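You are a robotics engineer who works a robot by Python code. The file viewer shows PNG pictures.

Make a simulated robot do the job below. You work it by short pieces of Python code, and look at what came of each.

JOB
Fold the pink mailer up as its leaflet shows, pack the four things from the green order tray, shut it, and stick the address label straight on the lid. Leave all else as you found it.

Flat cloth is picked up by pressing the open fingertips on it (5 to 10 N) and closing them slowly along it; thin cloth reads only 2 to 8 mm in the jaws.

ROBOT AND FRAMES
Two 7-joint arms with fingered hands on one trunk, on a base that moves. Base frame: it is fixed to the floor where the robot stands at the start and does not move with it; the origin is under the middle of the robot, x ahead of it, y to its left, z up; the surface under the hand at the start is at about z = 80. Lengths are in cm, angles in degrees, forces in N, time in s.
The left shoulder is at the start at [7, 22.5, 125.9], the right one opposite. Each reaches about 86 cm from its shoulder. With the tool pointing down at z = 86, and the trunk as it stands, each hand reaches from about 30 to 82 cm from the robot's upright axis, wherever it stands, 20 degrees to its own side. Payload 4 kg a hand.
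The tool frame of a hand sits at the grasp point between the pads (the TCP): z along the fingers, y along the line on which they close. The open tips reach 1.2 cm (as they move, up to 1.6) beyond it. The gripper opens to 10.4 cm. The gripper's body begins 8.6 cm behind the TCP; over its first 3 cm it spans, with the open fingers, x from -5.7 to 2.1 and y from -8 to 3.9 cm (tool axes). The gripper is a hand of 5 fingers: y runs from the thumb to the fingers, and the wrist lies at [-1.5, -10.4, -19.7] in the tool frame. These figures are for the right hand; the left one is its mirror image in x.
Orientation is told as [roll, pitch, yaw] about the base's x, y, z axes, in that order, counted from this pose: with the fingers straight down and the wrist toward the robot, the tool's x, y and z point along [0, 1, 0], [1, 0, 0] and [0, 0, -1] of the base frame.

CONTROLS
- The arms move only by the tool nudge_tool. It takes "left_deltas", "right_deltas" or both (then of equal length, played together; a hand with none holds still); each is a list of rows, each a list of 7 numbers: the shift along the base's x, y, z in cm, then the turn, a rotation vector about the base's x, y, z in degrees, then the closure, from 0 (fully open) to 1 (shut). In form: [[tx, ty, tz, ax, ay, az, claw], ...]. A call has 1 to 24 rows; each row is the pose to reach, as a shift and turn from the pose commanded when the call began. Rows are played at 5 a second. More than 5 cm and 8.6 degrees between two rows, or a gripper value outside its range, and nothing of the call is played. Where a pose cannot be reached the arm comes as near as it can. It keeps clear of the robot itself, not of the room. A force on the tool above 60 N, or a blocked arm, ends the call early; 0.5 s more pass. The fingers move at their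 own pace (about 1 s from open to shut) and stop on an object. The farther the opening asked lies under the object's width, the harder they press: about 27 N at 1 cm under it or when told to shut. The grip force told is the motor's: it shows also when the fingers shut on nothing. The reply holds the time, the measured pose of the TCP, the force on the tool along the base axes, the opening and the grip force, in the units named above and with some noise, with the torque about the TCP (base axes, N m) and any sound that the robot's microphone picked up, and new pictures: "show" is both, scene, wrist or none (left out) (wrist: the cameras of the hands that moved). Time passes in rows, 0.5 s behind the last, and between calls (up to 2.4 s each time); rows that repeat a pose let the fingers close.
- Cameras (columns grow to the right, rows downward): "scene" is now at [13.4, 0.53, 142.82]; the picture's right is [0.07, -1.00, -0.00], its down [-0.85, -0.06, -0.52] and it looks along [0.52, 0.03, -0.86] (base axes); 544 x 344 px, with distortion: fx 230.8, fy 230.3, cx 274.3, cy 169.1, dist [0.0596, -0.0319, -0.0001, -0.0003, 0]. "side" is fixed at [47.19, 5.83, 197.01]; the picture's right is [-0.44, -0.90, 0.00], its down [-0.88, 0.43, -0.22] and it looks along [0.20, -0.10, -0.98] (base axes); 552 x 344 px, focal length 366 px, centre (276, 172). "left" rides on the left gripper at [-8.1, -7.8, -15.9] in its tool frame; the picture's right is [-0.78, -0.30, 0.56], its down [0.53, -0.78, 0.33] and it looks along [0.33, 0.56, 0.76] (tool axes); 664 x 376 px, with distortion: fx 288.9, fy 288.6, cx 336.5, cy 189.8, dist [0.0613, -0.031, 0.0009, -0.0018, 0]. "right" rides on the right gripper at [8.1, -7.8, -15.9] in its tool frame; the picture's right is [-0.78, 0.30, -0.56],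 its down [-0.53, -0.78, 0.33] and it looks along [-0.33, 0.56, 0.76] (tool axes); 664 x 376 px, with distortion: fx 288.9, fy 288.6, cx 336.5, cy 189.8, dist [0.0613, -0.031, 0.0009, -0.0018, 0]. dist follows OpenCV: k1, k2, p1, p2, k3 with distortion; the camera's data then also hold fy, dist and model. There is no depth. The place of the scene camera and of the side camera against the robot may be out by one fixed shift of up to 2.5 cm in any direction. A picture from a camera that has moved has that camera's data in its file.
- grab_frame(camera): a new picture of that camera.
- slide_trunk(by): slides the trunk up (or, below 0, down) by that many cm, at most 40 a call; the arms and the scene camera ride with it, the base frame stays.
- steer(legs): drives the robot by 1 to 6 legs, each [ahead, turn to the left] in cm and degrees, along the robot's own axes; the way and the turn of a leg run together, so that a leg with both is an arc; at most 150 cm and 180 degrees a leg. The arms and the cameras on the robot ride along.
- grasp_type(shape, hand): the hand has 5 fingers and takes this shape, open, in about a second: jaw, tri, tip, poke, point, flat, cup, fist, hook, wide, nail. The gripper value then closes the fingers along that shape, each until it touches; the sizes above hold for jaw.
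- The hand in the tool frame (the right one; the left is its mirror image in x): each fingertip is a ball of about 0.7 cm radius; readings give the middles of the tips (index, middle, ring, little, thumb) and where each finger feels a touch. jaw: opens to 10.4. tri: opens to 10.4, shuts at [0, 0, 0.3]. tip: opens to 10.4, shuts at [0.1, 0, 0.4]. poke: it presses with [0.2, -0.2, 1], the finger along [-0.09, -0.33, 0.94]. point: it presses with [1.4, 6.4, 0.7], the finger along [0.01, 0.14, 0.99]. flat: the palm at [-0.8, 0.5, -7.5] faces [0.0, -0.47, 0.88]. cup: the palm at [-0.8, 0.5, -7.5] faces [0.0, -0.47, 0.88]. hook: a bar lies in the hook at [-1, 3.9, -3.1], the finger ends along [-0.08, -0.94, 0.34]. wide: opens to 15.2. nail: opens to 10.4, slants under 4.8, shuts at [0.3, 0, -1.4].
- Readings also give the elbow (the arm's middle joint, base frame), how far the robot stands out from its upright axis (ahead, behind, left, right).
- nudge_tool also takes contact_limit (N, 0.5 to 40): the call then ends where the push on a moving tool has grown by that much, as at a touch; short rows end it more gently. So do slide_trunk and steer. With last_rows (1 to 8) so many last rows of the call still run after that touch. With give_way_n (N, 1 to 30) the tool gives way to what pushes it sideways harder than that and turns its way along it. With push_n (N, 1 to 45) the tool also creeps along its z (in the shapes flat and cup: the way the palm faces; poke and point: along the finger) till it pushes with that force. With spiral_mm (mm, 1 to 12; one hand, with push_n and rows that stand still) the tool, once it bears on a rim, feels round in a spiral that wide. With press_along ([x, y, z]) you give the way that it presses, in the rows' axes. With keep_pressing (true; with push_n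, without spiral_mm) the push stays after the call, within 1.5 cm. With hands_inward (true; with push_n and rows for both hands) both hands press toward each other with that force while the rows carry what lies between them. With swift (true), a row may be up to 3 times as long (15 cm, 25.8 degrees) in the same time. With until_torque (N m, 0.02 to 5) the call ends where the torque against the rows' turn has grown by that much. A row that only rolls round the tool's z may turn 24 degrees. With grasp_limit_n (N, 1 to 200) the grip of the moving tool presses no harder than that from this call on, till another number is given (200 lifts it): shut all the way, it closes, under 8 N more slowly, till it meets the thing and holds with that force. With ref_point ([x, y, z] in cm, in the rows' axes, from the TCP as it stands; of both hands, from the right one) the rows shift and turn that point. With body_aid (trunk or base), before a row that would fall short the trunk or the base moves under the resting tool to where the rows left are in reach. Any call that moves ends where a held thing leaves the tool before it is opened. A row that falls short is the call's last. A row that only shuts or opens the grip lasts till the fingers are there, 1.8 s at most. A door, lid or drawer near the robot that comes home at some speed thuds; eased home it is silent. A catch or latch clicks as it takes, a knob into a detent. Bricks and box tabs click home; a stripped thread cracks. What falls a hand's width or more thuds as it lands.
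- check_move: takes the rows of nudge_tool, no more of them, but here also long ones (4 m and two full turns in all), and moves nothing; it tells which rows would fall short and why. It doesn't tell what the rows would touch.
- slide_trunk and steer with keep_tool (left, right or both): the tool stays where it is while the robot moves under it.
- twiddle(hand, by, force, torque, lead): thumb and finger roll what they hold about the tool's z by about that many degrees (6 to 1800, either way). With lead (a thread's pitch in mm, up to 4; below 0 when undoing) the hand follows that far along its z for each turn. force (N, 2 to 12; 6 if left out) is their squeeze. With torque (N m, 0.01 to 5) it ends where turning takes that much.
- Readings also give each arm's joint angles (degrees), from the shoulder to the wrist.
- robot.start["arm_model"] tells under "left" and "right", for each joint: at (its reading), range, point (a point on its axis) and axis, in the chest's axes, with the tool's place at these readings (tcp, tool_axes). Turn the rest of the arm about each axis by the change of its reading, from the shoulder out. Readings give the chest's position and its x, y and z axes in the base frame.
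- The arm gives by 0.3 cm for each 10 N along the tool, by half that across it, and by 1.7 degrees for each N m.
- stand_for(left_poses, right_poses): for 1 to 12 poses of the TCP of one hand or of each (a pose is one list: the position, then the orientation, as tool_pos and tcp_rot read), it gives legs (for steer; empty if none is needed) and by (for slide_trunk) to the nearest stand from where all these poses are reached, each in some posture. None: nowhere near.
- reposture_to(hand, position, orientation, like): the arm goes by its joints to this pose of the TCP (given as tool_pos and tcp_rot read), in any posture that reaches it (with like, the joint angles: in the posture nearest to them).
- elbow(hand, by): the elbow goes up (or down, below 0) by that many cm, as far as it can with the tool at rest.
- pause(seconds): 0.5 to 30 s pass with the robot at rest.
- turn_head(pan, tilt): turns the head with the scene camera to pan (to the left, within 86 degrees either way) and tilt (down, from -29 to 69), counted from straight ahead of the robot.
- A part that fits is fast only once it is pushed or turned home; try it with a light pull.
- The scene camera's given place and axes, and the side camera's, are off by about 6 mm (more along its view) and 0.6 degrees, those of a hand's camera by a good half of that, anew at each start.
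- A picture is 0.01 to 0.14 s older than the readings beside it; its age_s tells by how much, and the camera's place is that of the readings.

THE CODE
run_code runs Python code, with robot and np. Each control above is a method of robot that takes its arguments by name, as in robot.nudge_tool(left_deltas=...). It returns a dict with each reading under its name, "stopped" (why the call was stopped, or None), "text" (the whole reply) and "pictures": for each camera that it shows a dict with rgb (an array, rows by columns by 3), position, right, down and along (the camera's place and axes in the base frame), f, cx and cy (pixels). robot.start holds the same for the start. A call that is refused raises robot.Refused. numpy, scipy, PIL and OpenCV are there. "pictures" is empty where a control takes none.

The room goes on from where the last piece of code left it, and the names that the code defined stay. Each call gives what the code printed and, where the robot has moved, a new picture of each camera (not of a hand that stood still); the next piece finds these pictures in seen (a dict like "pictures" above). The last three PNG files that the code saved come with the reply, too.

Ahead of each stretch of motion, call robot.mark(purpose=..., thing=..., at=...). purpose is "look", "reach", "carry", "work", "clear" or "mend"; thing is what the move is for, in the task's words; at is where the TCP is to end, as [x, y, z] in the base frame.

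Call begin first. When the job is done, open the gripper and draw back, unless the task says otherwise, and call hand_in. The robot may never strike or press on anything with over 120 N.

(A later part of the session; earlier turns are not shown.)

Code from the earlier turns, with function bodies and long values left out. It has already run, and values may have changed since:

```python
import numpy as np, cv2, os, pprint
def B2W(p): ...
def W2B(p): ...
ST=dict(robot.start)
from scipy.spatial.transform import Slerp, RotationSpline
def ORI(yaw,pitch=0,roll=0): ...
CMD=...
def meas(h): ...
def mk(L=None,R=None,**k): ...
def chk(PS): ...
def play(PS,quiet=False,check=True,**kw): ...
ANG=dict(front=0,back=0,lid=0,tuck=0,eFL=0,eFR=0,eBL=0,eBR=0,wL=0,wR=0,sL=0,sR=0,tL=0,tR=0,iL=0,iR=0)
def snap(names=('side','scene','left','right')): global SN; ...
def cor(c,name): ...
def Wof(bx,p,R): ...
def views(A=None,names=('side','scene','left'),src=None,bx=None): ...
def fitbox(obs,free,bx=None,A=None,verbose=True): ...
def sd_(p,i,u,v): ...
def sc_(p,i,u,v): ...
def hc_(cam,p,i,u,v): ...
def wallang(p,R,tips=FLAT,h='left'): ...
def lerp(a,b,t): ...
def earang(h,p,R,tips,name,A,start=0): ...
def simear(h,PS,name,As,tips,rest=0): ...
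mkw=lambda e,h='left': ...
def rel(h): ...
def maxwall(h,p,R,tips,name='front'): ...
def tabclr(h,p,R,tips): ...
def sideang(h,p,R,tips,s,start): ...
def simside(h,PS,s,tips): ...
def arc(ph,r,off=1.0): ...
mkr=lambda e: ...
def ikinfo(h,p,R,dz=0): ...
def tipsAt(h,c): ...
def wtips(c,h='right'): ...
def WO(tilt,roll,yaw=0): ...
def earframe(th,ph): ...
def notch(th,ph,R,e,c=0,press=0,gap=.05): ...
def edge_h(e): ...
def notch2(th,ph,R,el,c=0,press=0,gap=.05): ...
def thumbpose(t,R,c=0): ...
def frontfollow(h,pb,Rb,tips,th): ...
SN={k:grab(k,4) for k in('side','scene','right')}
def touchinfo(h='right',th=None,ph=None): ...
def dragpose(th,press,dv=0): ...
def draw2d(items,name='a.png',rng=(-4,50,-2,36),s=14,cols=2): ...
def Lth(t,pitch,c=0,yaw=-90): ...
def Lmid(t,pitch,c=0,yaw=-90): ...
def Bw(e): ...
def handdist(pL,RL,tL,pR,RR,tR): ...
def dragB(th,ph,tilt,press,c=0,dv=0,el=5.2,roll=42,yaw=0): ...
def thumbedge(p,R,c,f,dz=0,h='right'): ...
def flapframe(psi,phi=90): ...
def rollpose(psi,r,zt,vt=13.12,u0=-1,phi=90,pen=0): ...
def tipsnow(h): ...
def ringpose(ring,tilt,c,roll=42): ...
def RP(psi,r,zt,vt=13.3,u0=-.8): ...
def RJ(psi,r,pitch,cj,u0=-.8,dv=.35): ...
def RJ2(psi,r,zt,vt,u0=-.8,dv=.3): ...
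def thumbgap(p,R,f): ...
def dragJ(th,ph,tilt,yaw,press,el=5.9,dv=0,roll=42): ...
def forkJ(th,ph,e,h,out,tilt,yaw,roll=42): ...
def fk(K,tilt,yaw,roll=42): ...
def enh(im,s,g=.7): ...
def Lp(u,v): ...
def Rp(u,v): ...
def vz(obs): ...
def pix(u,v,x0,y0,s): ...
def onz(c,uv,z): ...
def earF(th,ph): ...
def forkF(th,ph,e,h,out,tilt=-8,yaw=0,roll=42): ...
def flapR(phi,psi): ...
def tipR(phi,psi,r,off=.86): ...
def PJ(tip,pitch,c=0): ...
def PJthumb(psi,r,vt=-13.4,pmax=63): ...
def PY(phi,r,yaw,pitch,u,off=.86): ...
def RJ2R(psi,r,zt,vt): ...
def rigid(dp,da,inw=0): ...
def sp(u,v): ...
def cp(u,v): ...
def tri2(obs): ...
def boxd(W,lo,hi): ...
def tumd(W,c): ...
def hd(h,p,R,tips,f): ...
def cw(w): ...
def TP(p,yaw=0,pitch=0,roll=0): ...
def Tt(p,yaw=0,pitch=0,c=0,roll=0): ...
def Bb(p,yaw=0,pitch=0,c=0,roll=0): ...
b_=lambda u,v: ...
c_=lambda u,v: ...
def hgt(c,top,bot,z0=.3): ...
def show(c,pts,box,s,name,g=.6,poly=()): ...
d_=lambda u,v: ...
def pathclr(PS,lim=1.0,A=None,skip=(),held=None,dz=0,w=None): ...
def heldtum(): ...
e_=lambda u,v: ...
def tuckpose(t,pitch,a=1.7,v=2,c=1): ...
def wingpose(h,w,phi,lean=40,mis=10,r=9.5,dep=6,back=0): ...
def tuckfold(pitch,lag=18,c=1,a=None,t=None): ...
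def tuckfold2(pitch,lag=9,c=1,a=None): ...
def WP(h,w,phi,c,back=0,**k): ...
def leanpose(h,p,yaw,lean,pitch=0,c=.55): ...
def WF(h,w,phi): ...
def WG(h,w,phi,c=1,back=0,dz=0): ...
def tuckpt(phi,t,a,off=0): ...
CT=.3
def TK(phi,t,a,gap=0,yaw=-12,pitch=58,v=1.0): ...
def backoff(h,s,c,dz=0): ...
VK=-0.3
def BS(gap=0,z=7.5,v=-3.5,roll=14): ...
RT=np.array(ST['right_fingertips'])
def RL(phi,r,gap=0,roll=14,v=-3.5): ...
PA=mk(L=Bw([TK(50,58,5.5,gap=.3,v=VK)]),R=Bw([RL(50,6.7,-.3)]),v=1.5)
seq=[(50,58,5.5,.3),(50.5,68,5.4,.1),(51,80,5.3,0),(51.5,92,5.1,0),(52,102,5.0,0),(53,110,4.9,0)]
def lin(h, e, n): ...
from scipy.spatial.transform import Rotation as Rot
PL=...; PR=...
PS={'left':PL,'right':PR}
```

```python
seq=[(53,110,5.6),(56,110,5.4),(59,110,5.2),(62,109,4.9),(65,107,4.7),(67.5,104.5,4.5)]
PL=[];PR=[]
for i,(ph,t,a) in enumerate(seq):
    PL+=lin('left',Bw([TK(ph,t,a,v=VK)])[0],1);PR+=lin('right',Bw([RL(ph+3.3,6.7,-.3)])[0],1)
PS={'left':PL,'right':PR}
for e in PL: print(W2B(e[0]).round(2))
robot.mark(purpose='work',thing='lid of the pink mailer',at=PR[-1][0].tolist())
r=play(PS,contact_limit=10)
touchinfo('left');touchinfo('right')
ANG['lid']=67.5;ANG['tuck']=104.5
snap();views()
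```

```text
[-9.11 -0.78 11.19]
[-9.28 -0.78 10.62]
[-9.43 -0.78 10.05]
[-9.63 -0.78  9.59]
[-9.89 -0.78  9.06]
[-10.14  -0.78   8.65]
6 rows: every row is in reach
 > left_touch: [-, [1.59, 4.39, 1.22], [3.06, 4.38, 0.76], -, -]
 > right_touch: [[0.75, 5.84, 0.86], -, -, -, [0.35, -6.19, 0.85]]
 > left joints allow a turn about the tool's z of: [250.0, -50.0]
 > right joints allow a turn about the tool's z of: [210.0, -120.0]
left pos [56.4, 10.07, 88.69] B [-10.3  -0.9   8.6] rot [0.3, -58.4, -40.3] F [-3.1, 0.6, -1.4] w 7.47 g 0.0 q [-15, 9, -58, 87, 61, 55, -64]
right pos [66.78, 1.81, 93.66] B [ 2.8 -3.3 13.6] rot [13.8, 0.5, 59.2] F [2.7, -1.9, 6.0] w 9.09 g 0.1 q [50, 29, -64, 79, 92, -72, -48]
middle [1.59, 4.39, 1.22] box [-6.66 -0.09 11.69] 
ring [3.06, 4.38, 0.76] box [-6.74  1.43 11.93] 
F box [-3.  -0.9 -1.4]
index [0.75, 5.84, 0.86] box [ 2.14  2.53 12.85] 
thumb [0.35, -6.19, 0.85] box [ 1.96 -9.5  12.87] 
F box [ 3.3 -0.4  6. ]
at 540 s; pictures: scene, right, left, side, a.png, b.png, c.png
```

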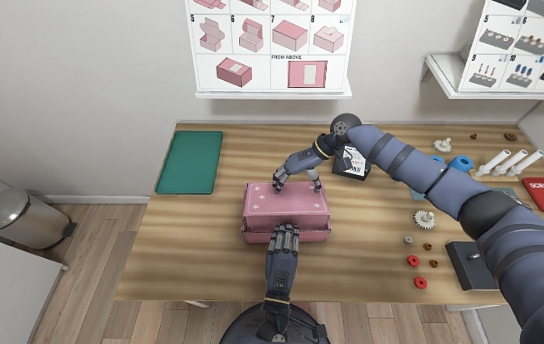

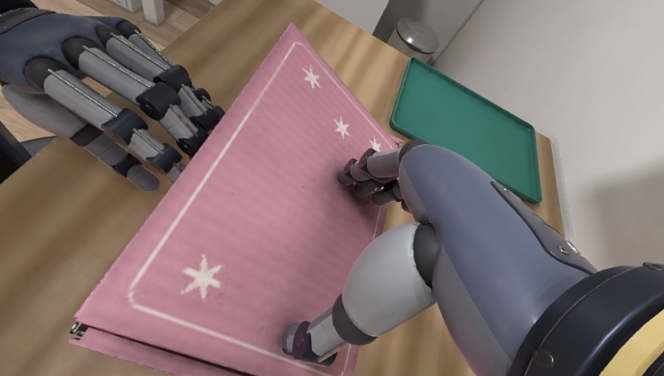

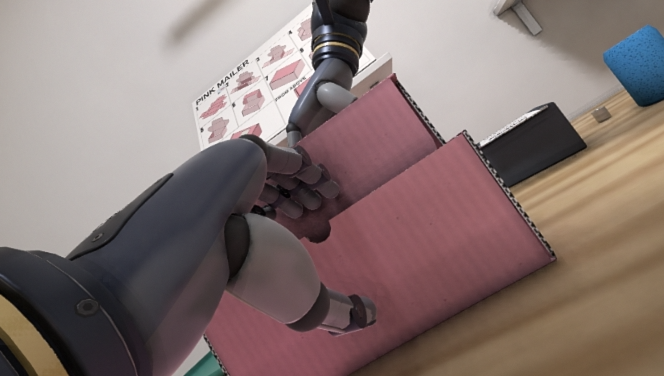

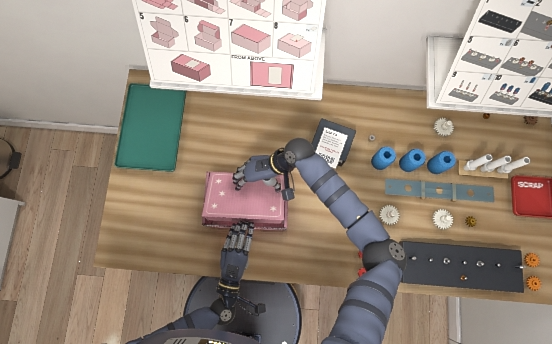

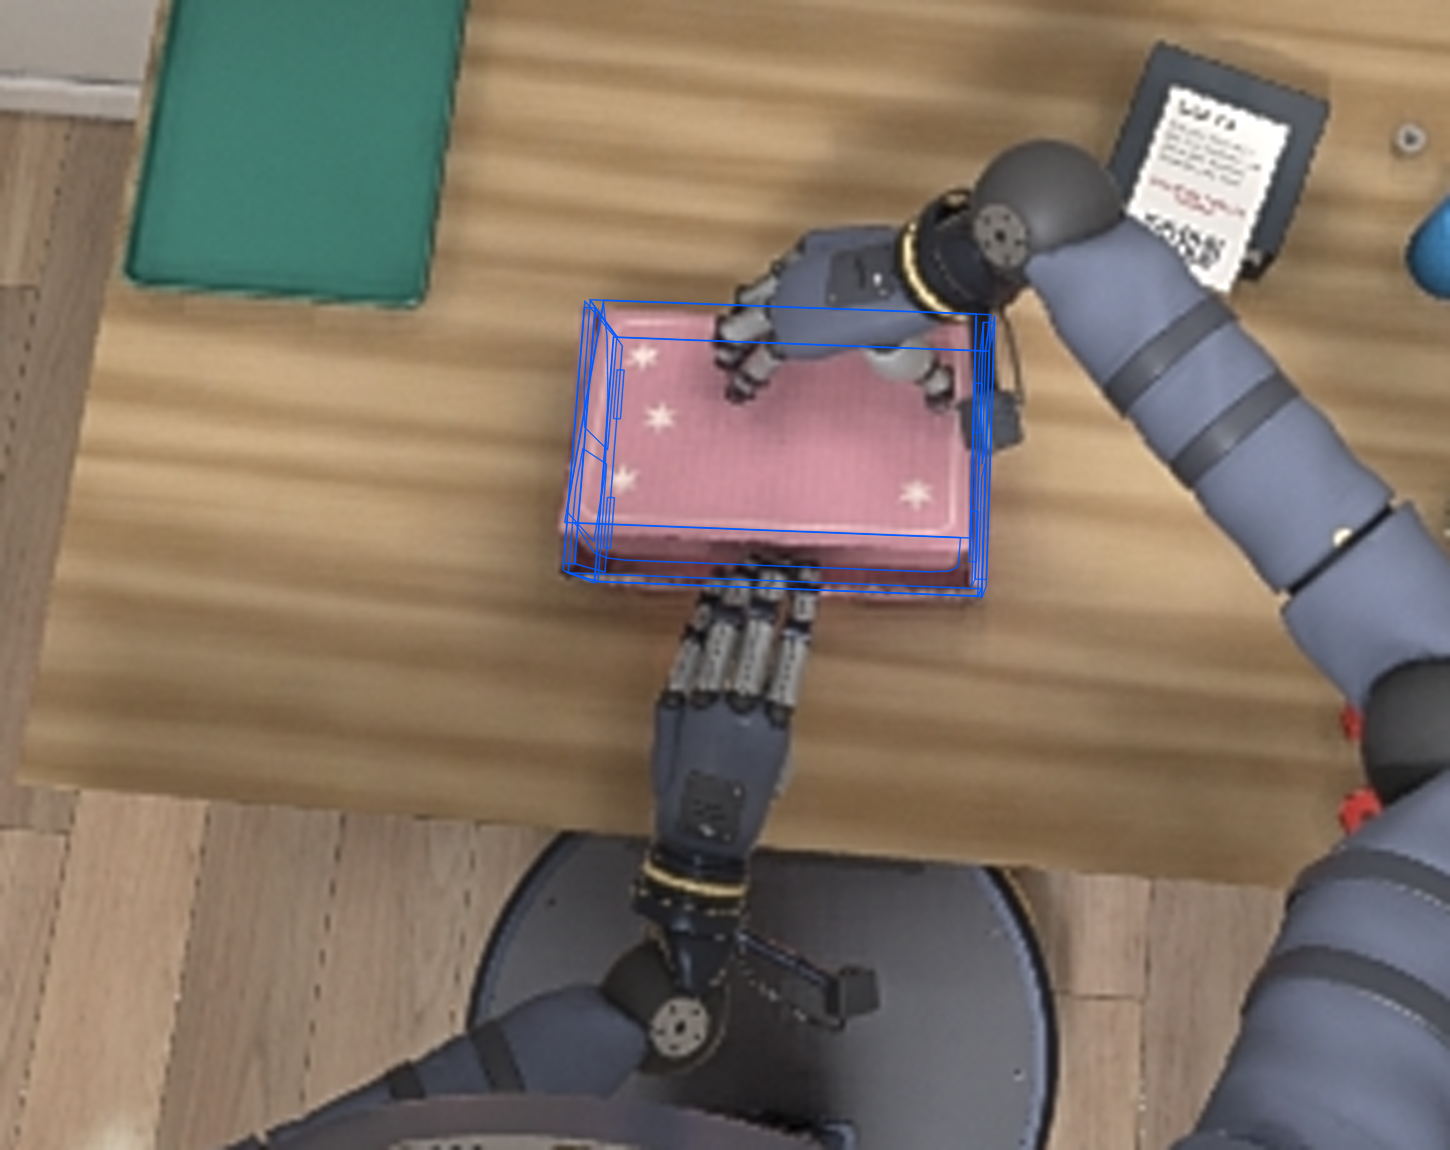

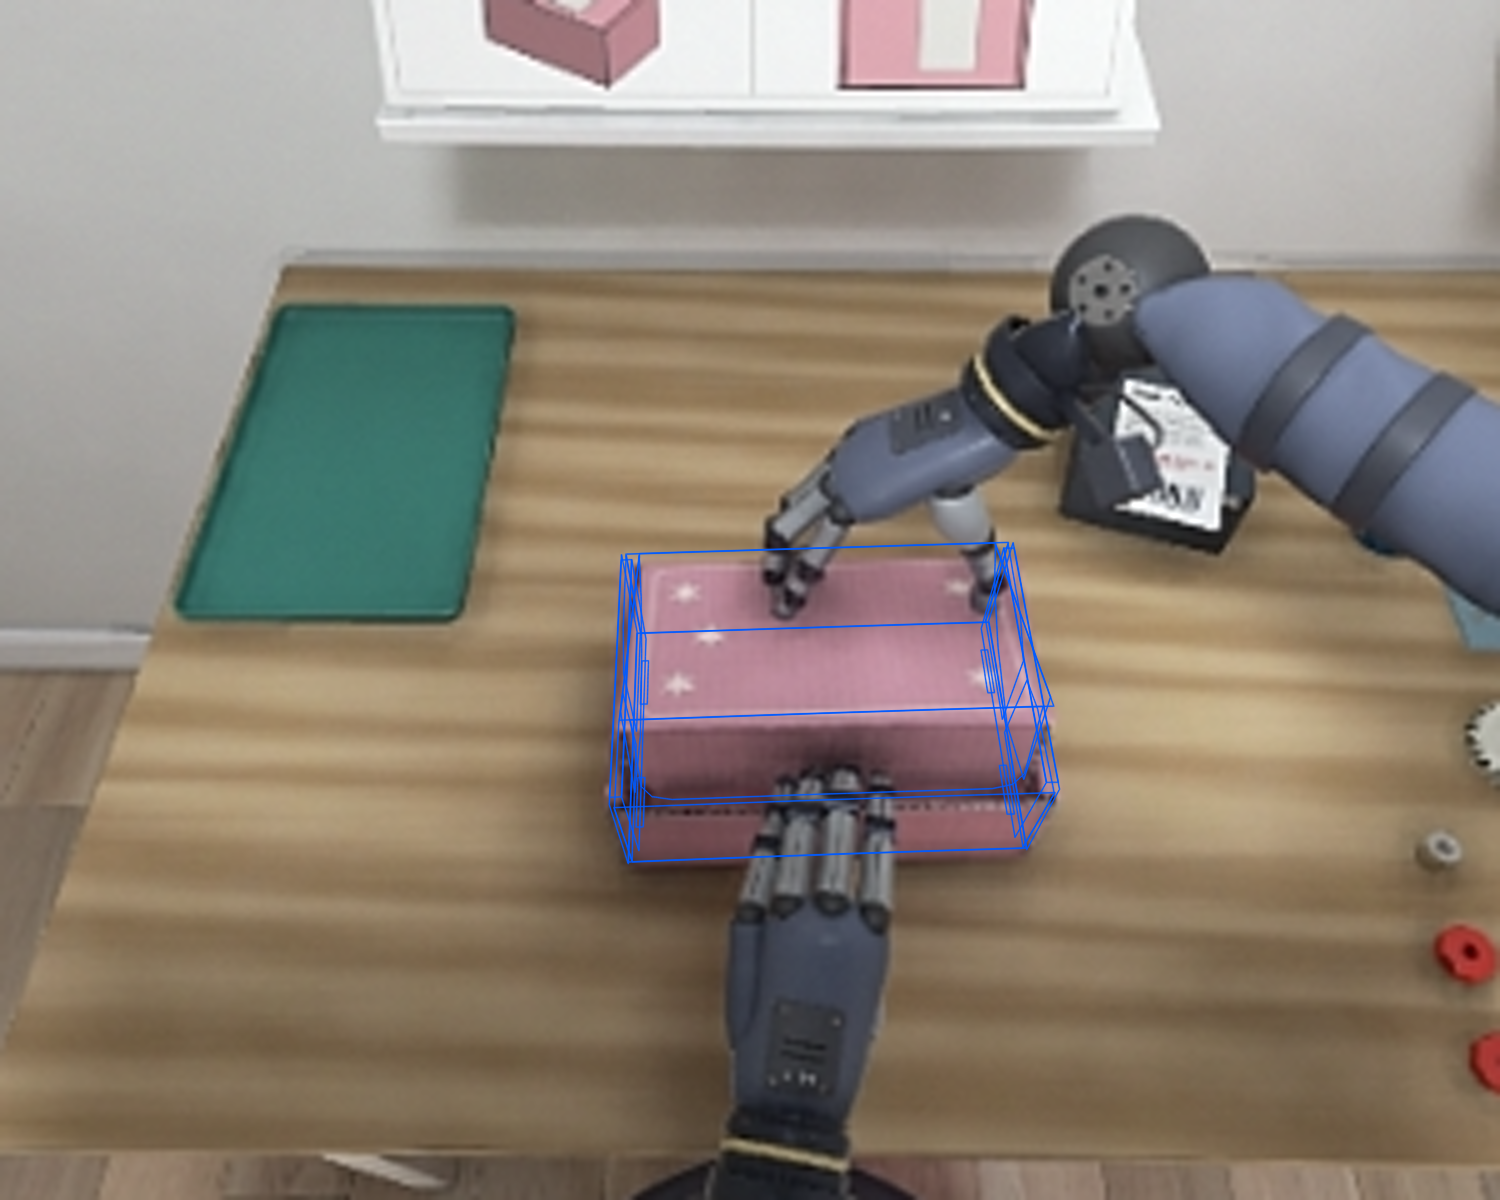

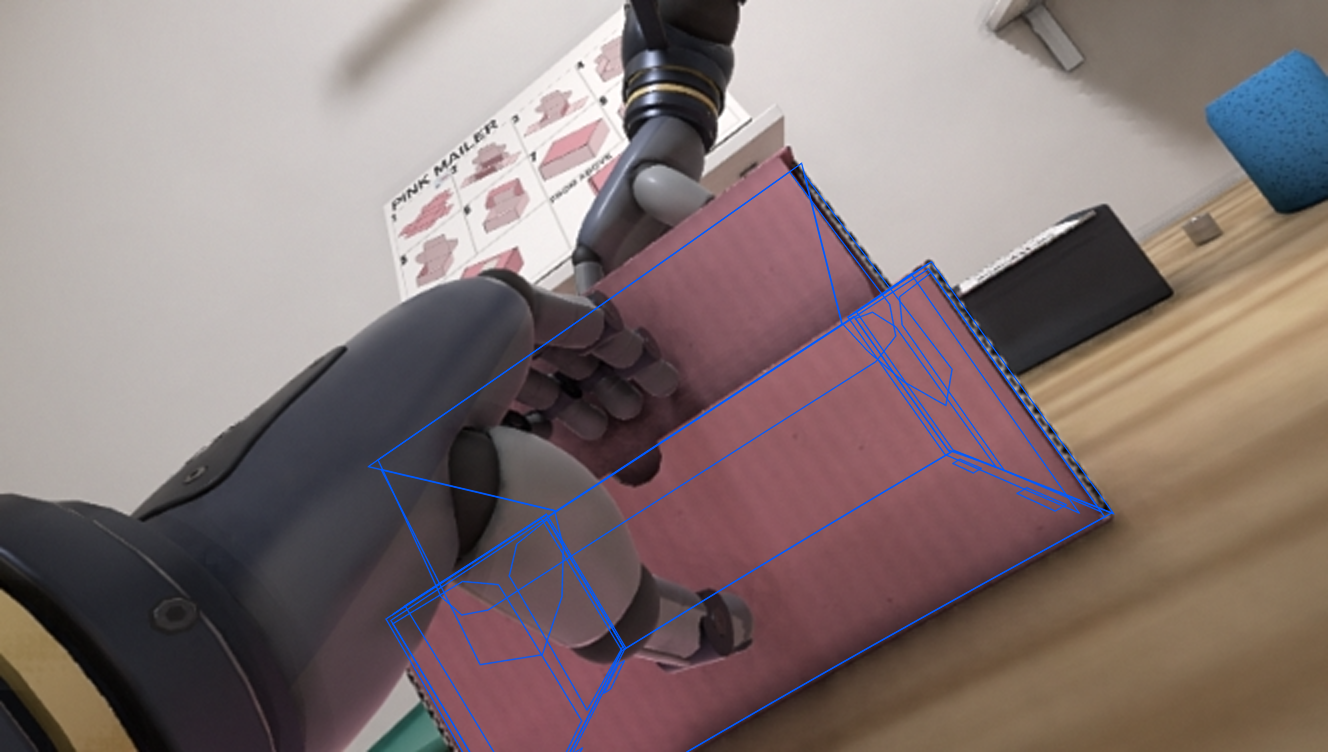

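```python
PL=[];PR=[]
pL=W2B(CMD['left'][0]);RLb=ORI(-12,58)
Lk=[(-.5,0),(-1.6,.1),(-3,.4),(-4.2,.8),(-5,1.1),(-5.3,1.2),(-5.3,1.2)]
for (du,dz),ph,r_ in zip(Lk,(73,76,80,84,88,91.5,94),(6.7,6.7,6.8,6.8,6.9,6.9,7.0)):
    PL+=Bw([(pL+[du,0,dz],RLb,CT)]);PR+=Bw([RL(ph,r_,-.3)])
PS={'left':PL,'right':PR}
robot.mark(purpose='work',thing='lid of the pink mailer',at=PR[-1][0].tolist())
r=play(PS,contact_limit=14)
touchinfo('left');touchinfo('right')
ANG['lid']=90;ANG['tuck']=87
snap();views()
```

```text
7 rows: every row is in reach
 > right_touch: [-, [-1.49, 6.48, 1.13], -, -, -]
 > left joints allow a turn about the tool's z of: [100.0, -50.0]
 > right joints allow a turn about the tool's z of: [210.0, -120.0]
left pos [51.81, 12.57, 89.94] B [-15.5  -0.9   9.8] rot [0.2, -58.4, -40.3] F [0.0, 0.2, -0.1] w 7.46 g 0.1 q [-21, 11, -61, 91, 58, 59, -65]
right pos [65.88, 2.32, 91.79] B [ 1.8 -3.3 11.7] rot [13.5, -0.6, 58.6] F [1.2, -1.5, 5.8] w 10.29 g 0.0 q [47, 29, -64, 80, 91, -69, -50]
middle [1.59, 4.39, 1.22] box [-11.88  -0.05  12.94] 
ring [3.06, 4.38, 0.76] box [-11.96   1.47  13.18] 
F box [-0.1  0.2 -0.1]
middle [-1.49, 6.48, 1.13] box [ 3.32  3.1  10.31] 
F box [ 1.8 -0.8  5.8]
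at 544 s; pictures: scene, right, left, side, a.png, b.png, c.png
```

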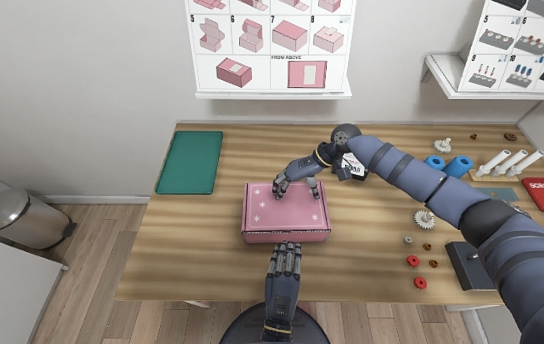

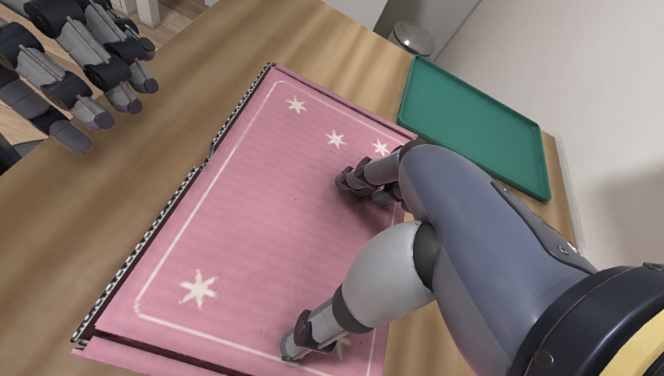

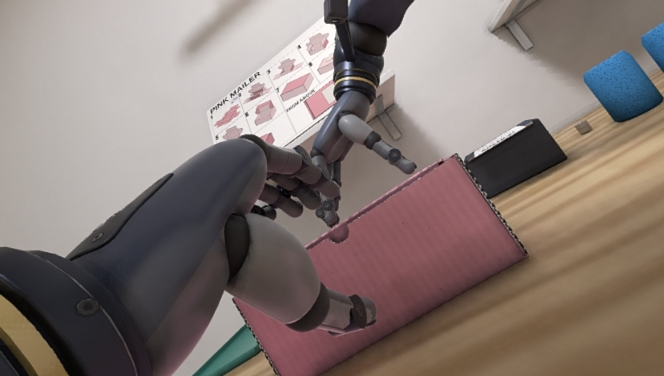

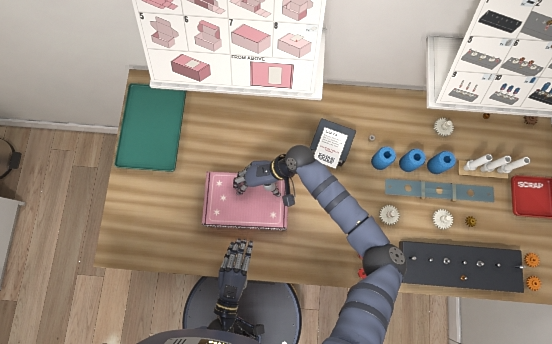

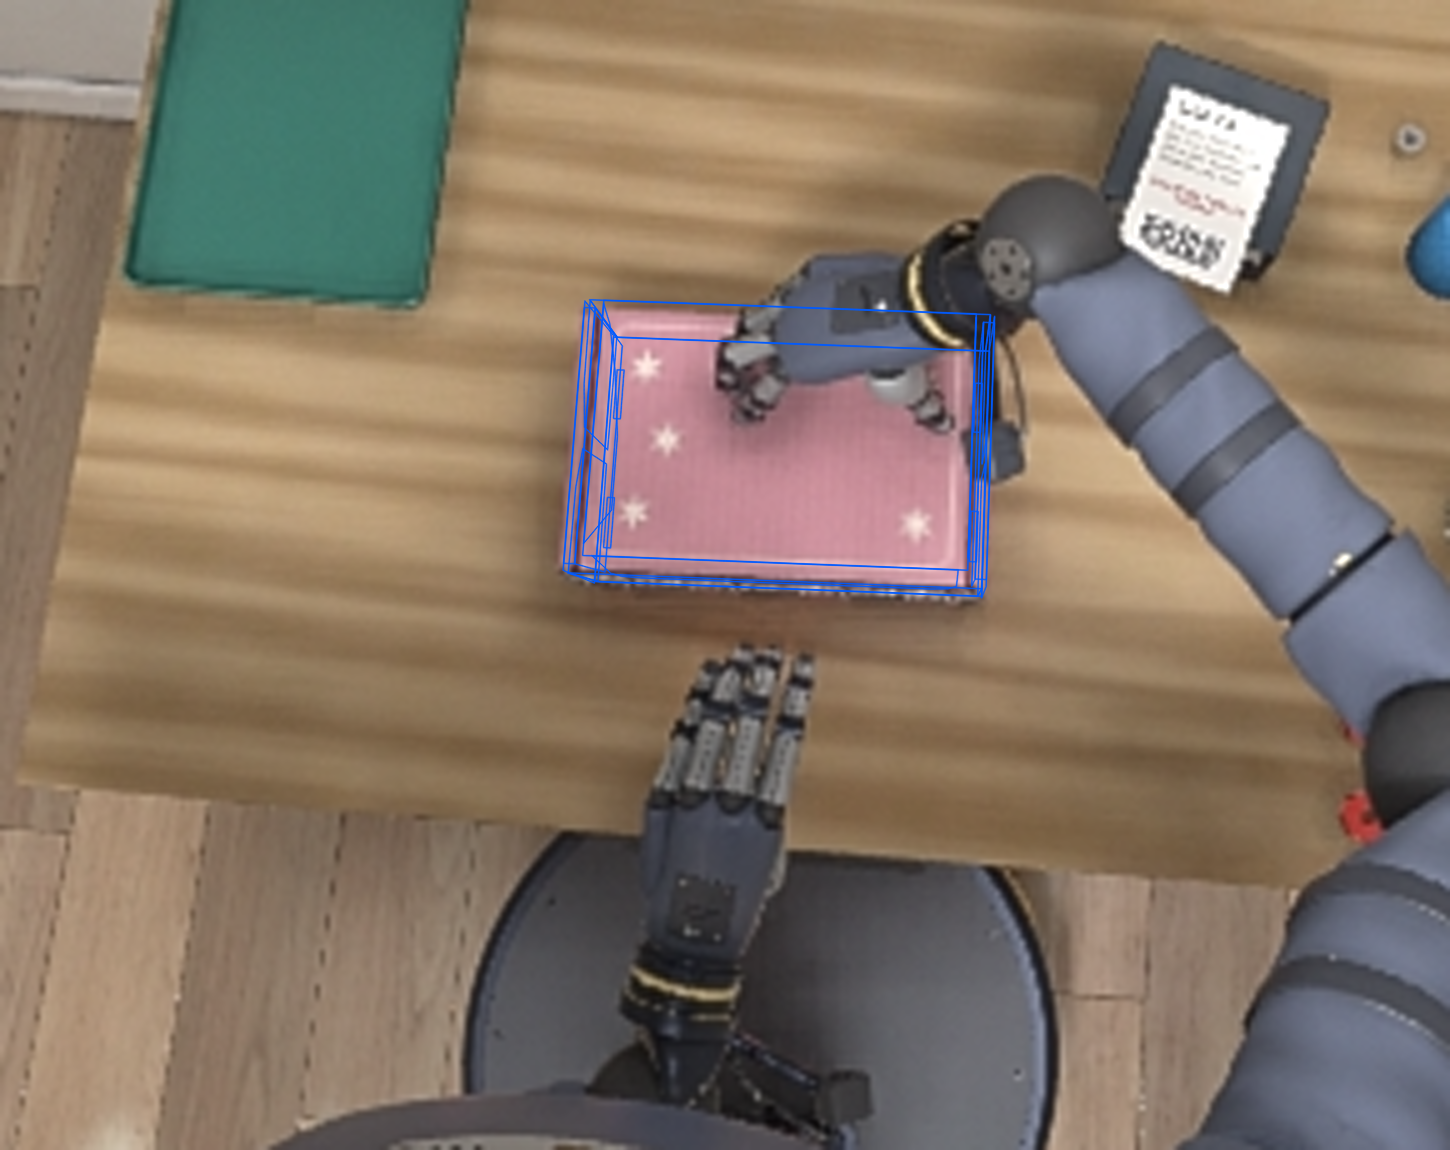

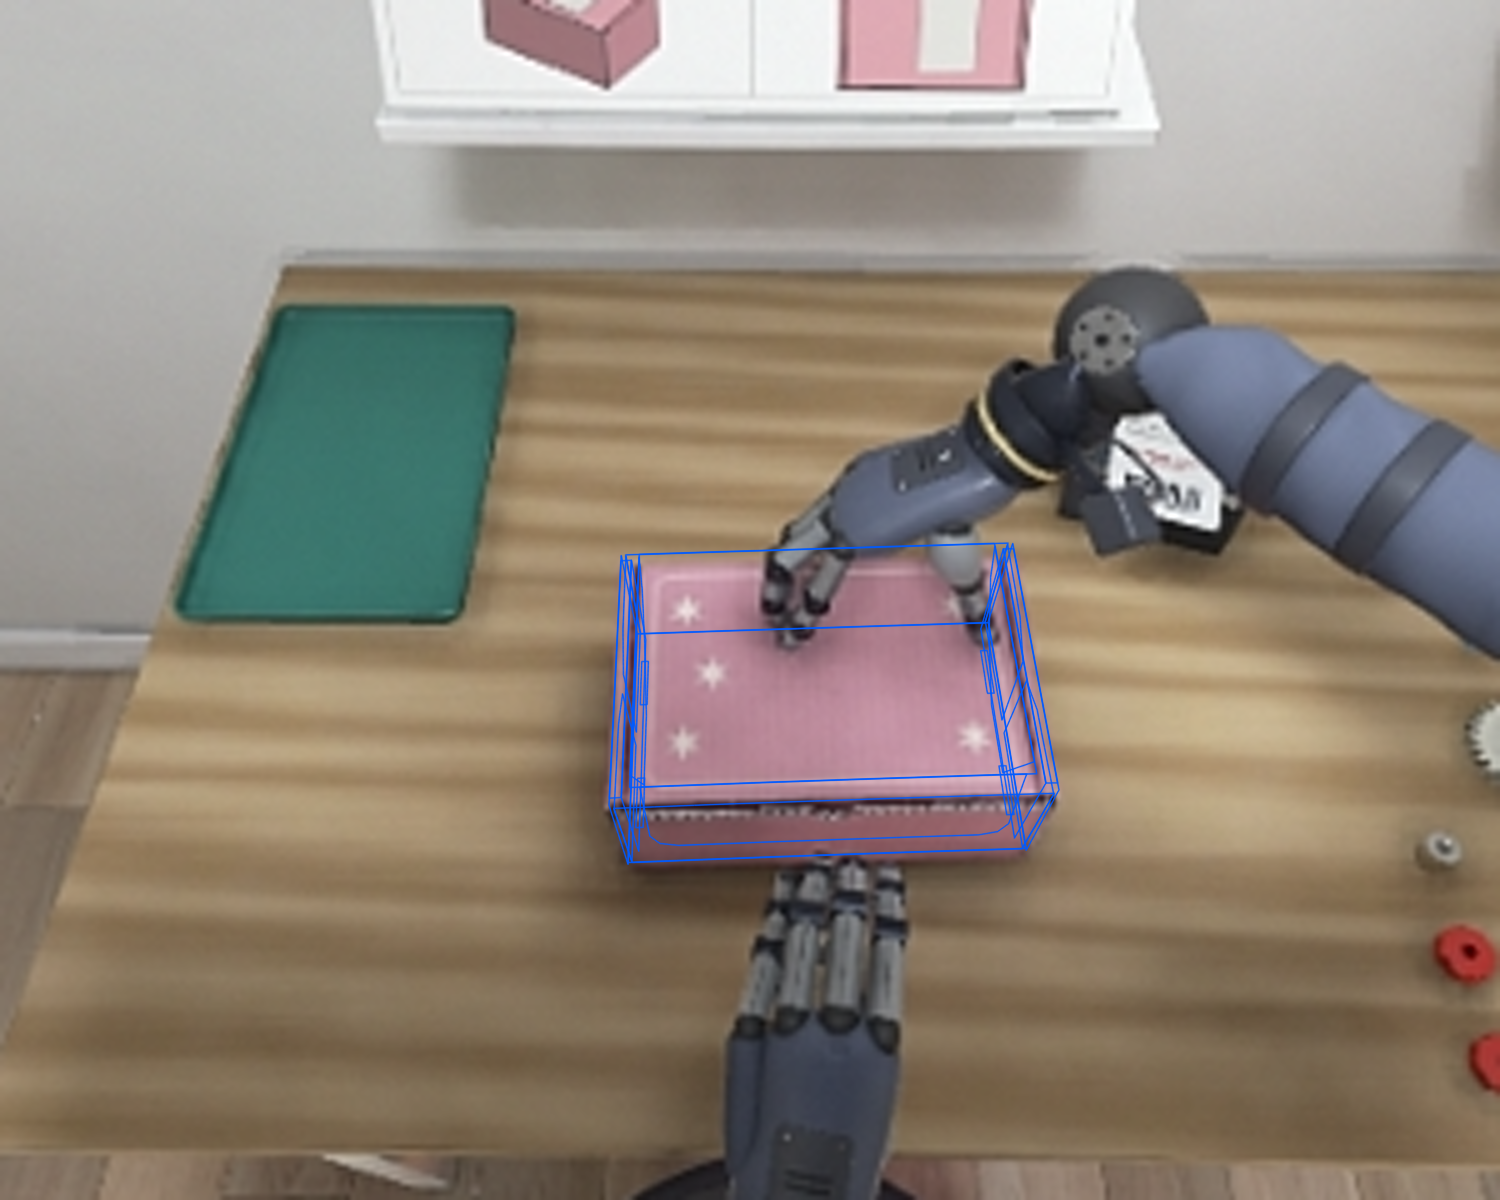

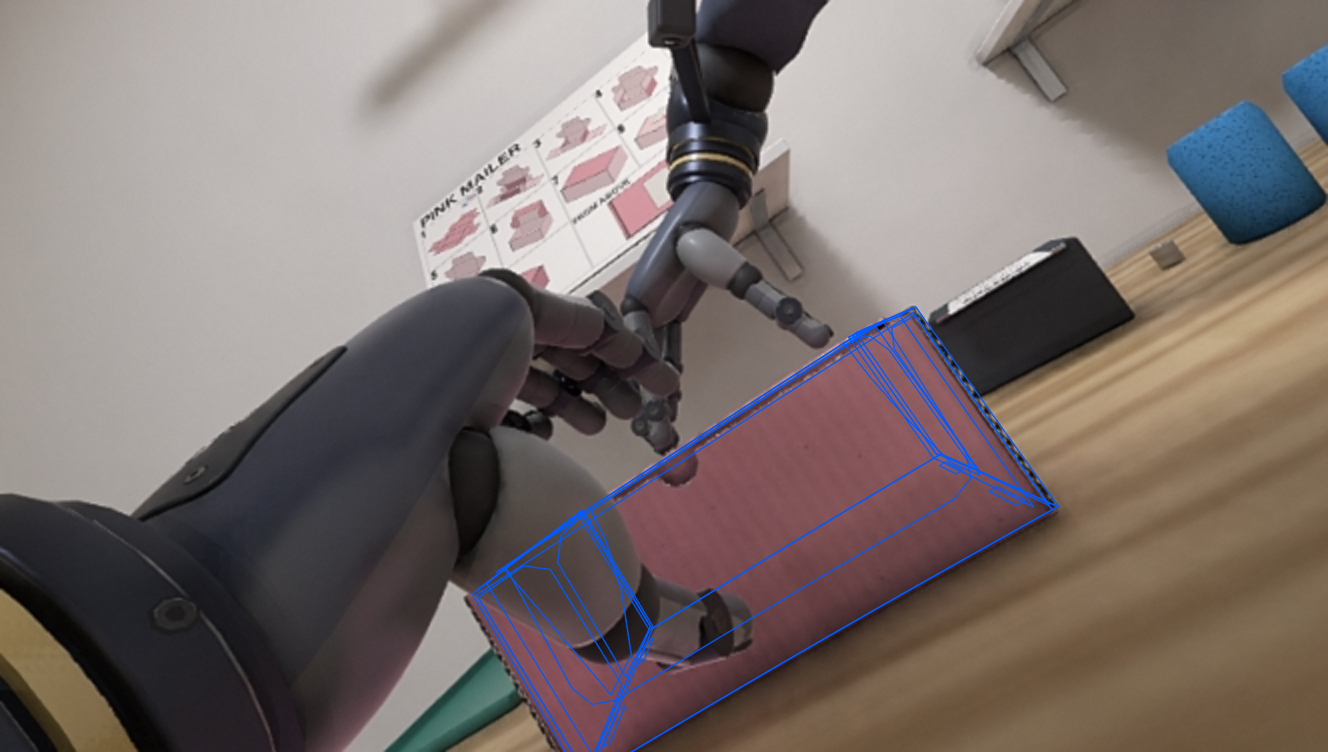

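```python
c=cor(SN['left'],'left');print(W2B(c['position']))
show(c,[B2W(np.array([-7.3,v,z])) for v in(-11.1,-5) for z in (10.2,10.7,11.2)],np.array([290,120,500,280]),7,'a.png')
c=cor(SN['right'],'right');show(c,[],np.array([40,40,420,376]),4,'b.png')
print(ST['right_fingertips'] if 'right_fingertips' in ST else [k for k in ST])
pb,Rb=rel('right');print((tipsnow('right')@Rb.T+pb).round(2))
```

```text
[-34.45  -5.23  11.4 ]
[[0.63, 5.62, 0.43], [-1.08, 6.16, 0.42], [-2.85, 6.03, -0.03], [-4.28, 5.6, -1.8], [0.09, -5.89, 0.2]]
[[-85.32   9.95 -61.35]
 [-86.9    9.63 -60.59]
 [-88.42   8.64 -60.27]
 [-90.09   7.43 -61.33]
 [-80.55  -0.46 -62.72]]
at 544 s; pictures: a.png, b.png
```

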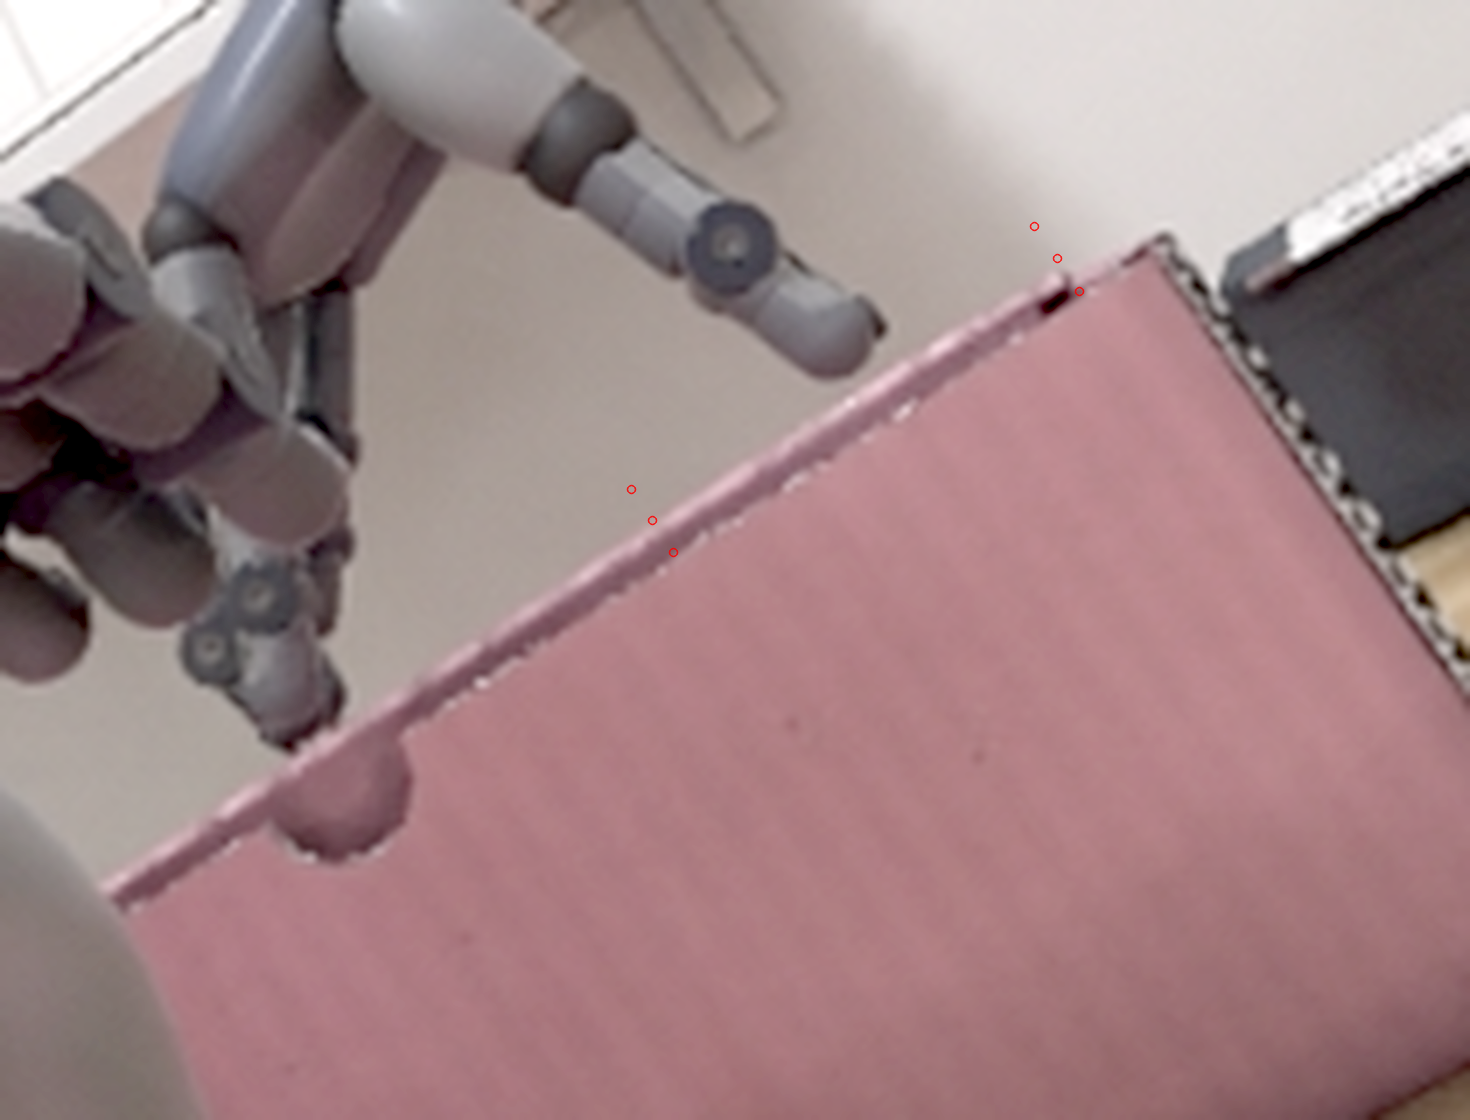

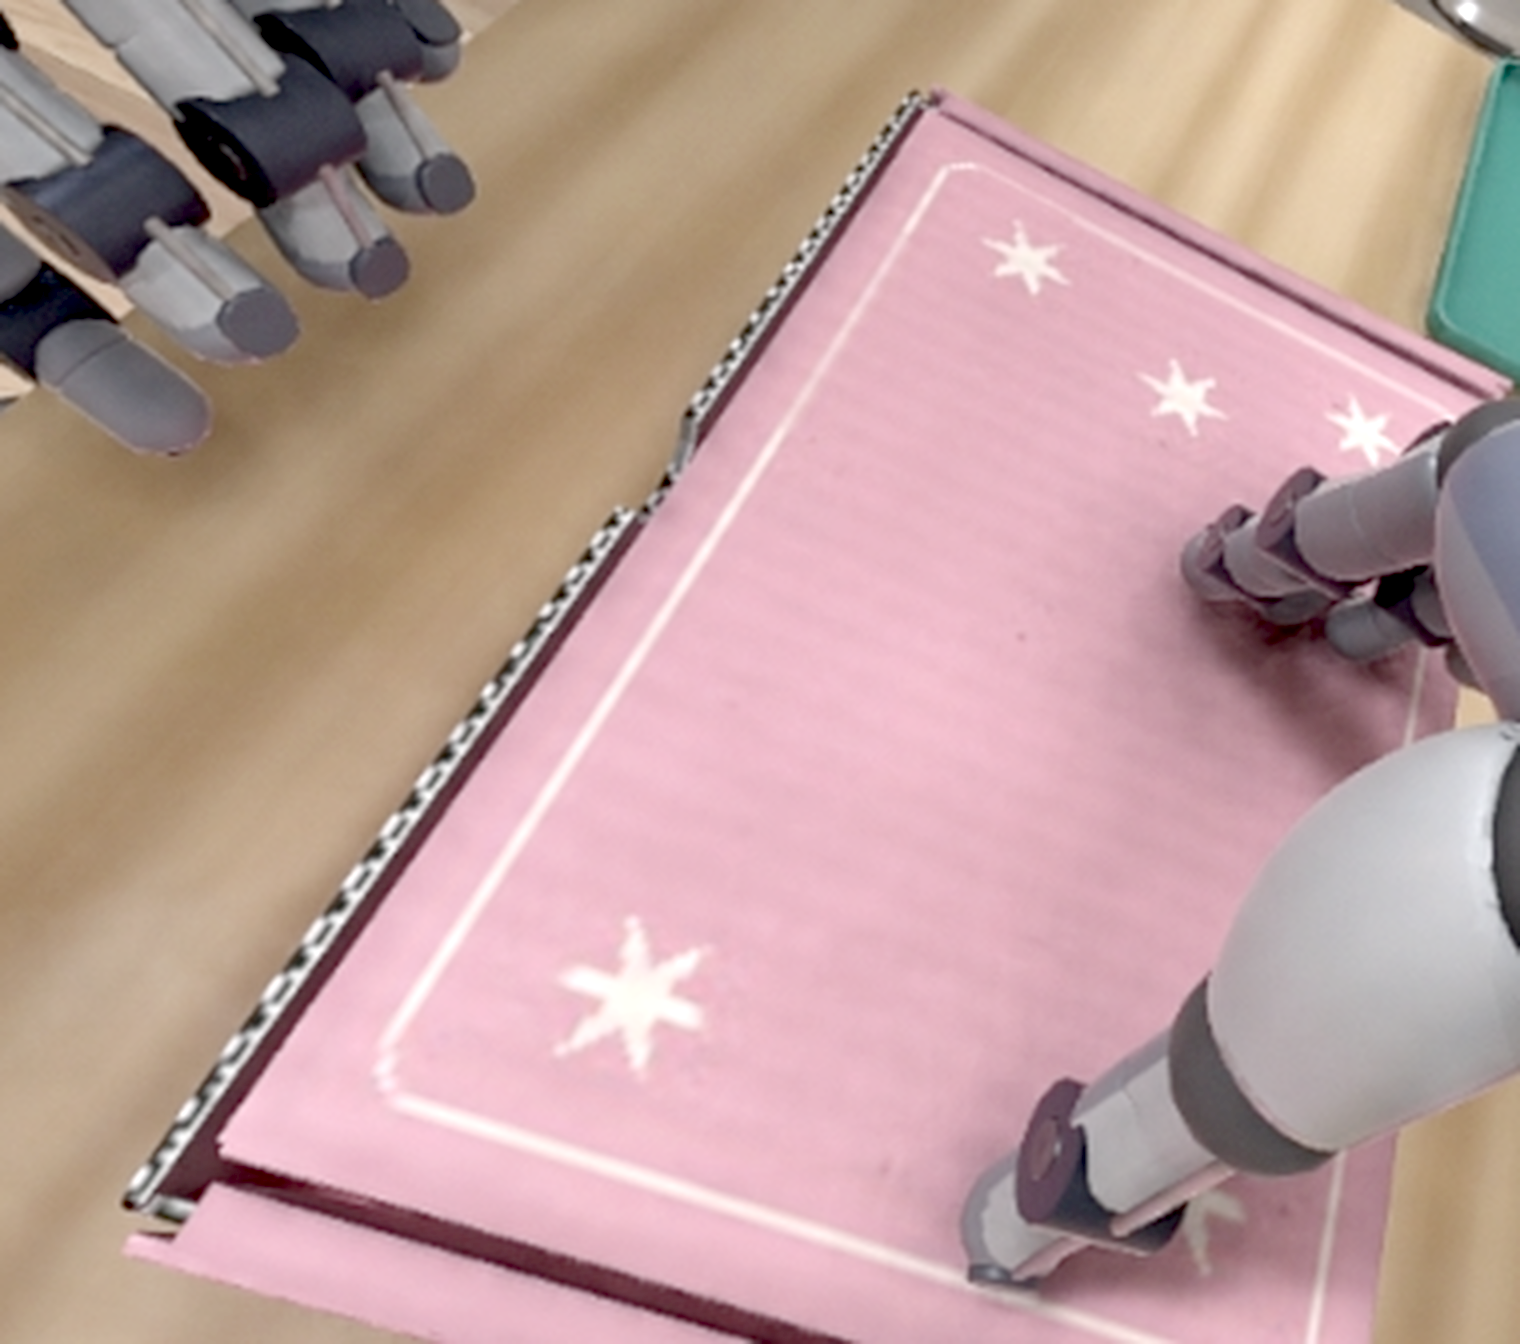

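```python
p,R,c=CMD['right']
PS={'right':[(p+[0,0,-dz],R,c) for dz in (.15,.3,.42,.42)]}
robot.mark(purpose='work',thing='lid of the pink mailer',at=PS['right'][-1][0].tolist())
r=play(PS,contact_limit=9)
touchinfo('right')
snap()
c=cor(SN['left'],'left')
show(c,[B2W(np.array([-7.3,v,z])) for v in(-11.1,-5) for z in (10.2,10.7,11.2)],np.array([290,120,500,280]),7,'a.png')
c=cor(SN['right'],'right');show(c,[],np.array([40,40,420,376]),4,'b.png')
```

```text
4 rows: every row is in reach
 > right_touch: [-, [-1.49, 6.28, 1.07], [-3.1, 6.39, 0.53], -, -]
 > right joints allow a turn about the tool's z of: [210.0, -120.0]
right pos [65.84, 2.45, 91.44] B [ 1.7 -3.2 11.3] rot [13.4, -1.0, 58.8] F [1.6, -0.2, 6.8] w 10.29 g 0.1 q [47, 29, -64, 79, 91, -69, -51]
middle [-1.49, 6.28, 1.07] box [ 3.2   3.01 10.06] 
ring [-3.1, 6.39, 0.53] box [ 4.9   3.03 10.22] 
F box [1.5 0.6 6.8]
at 545 s; pictures: scene, right, side, a.png, b.png
```

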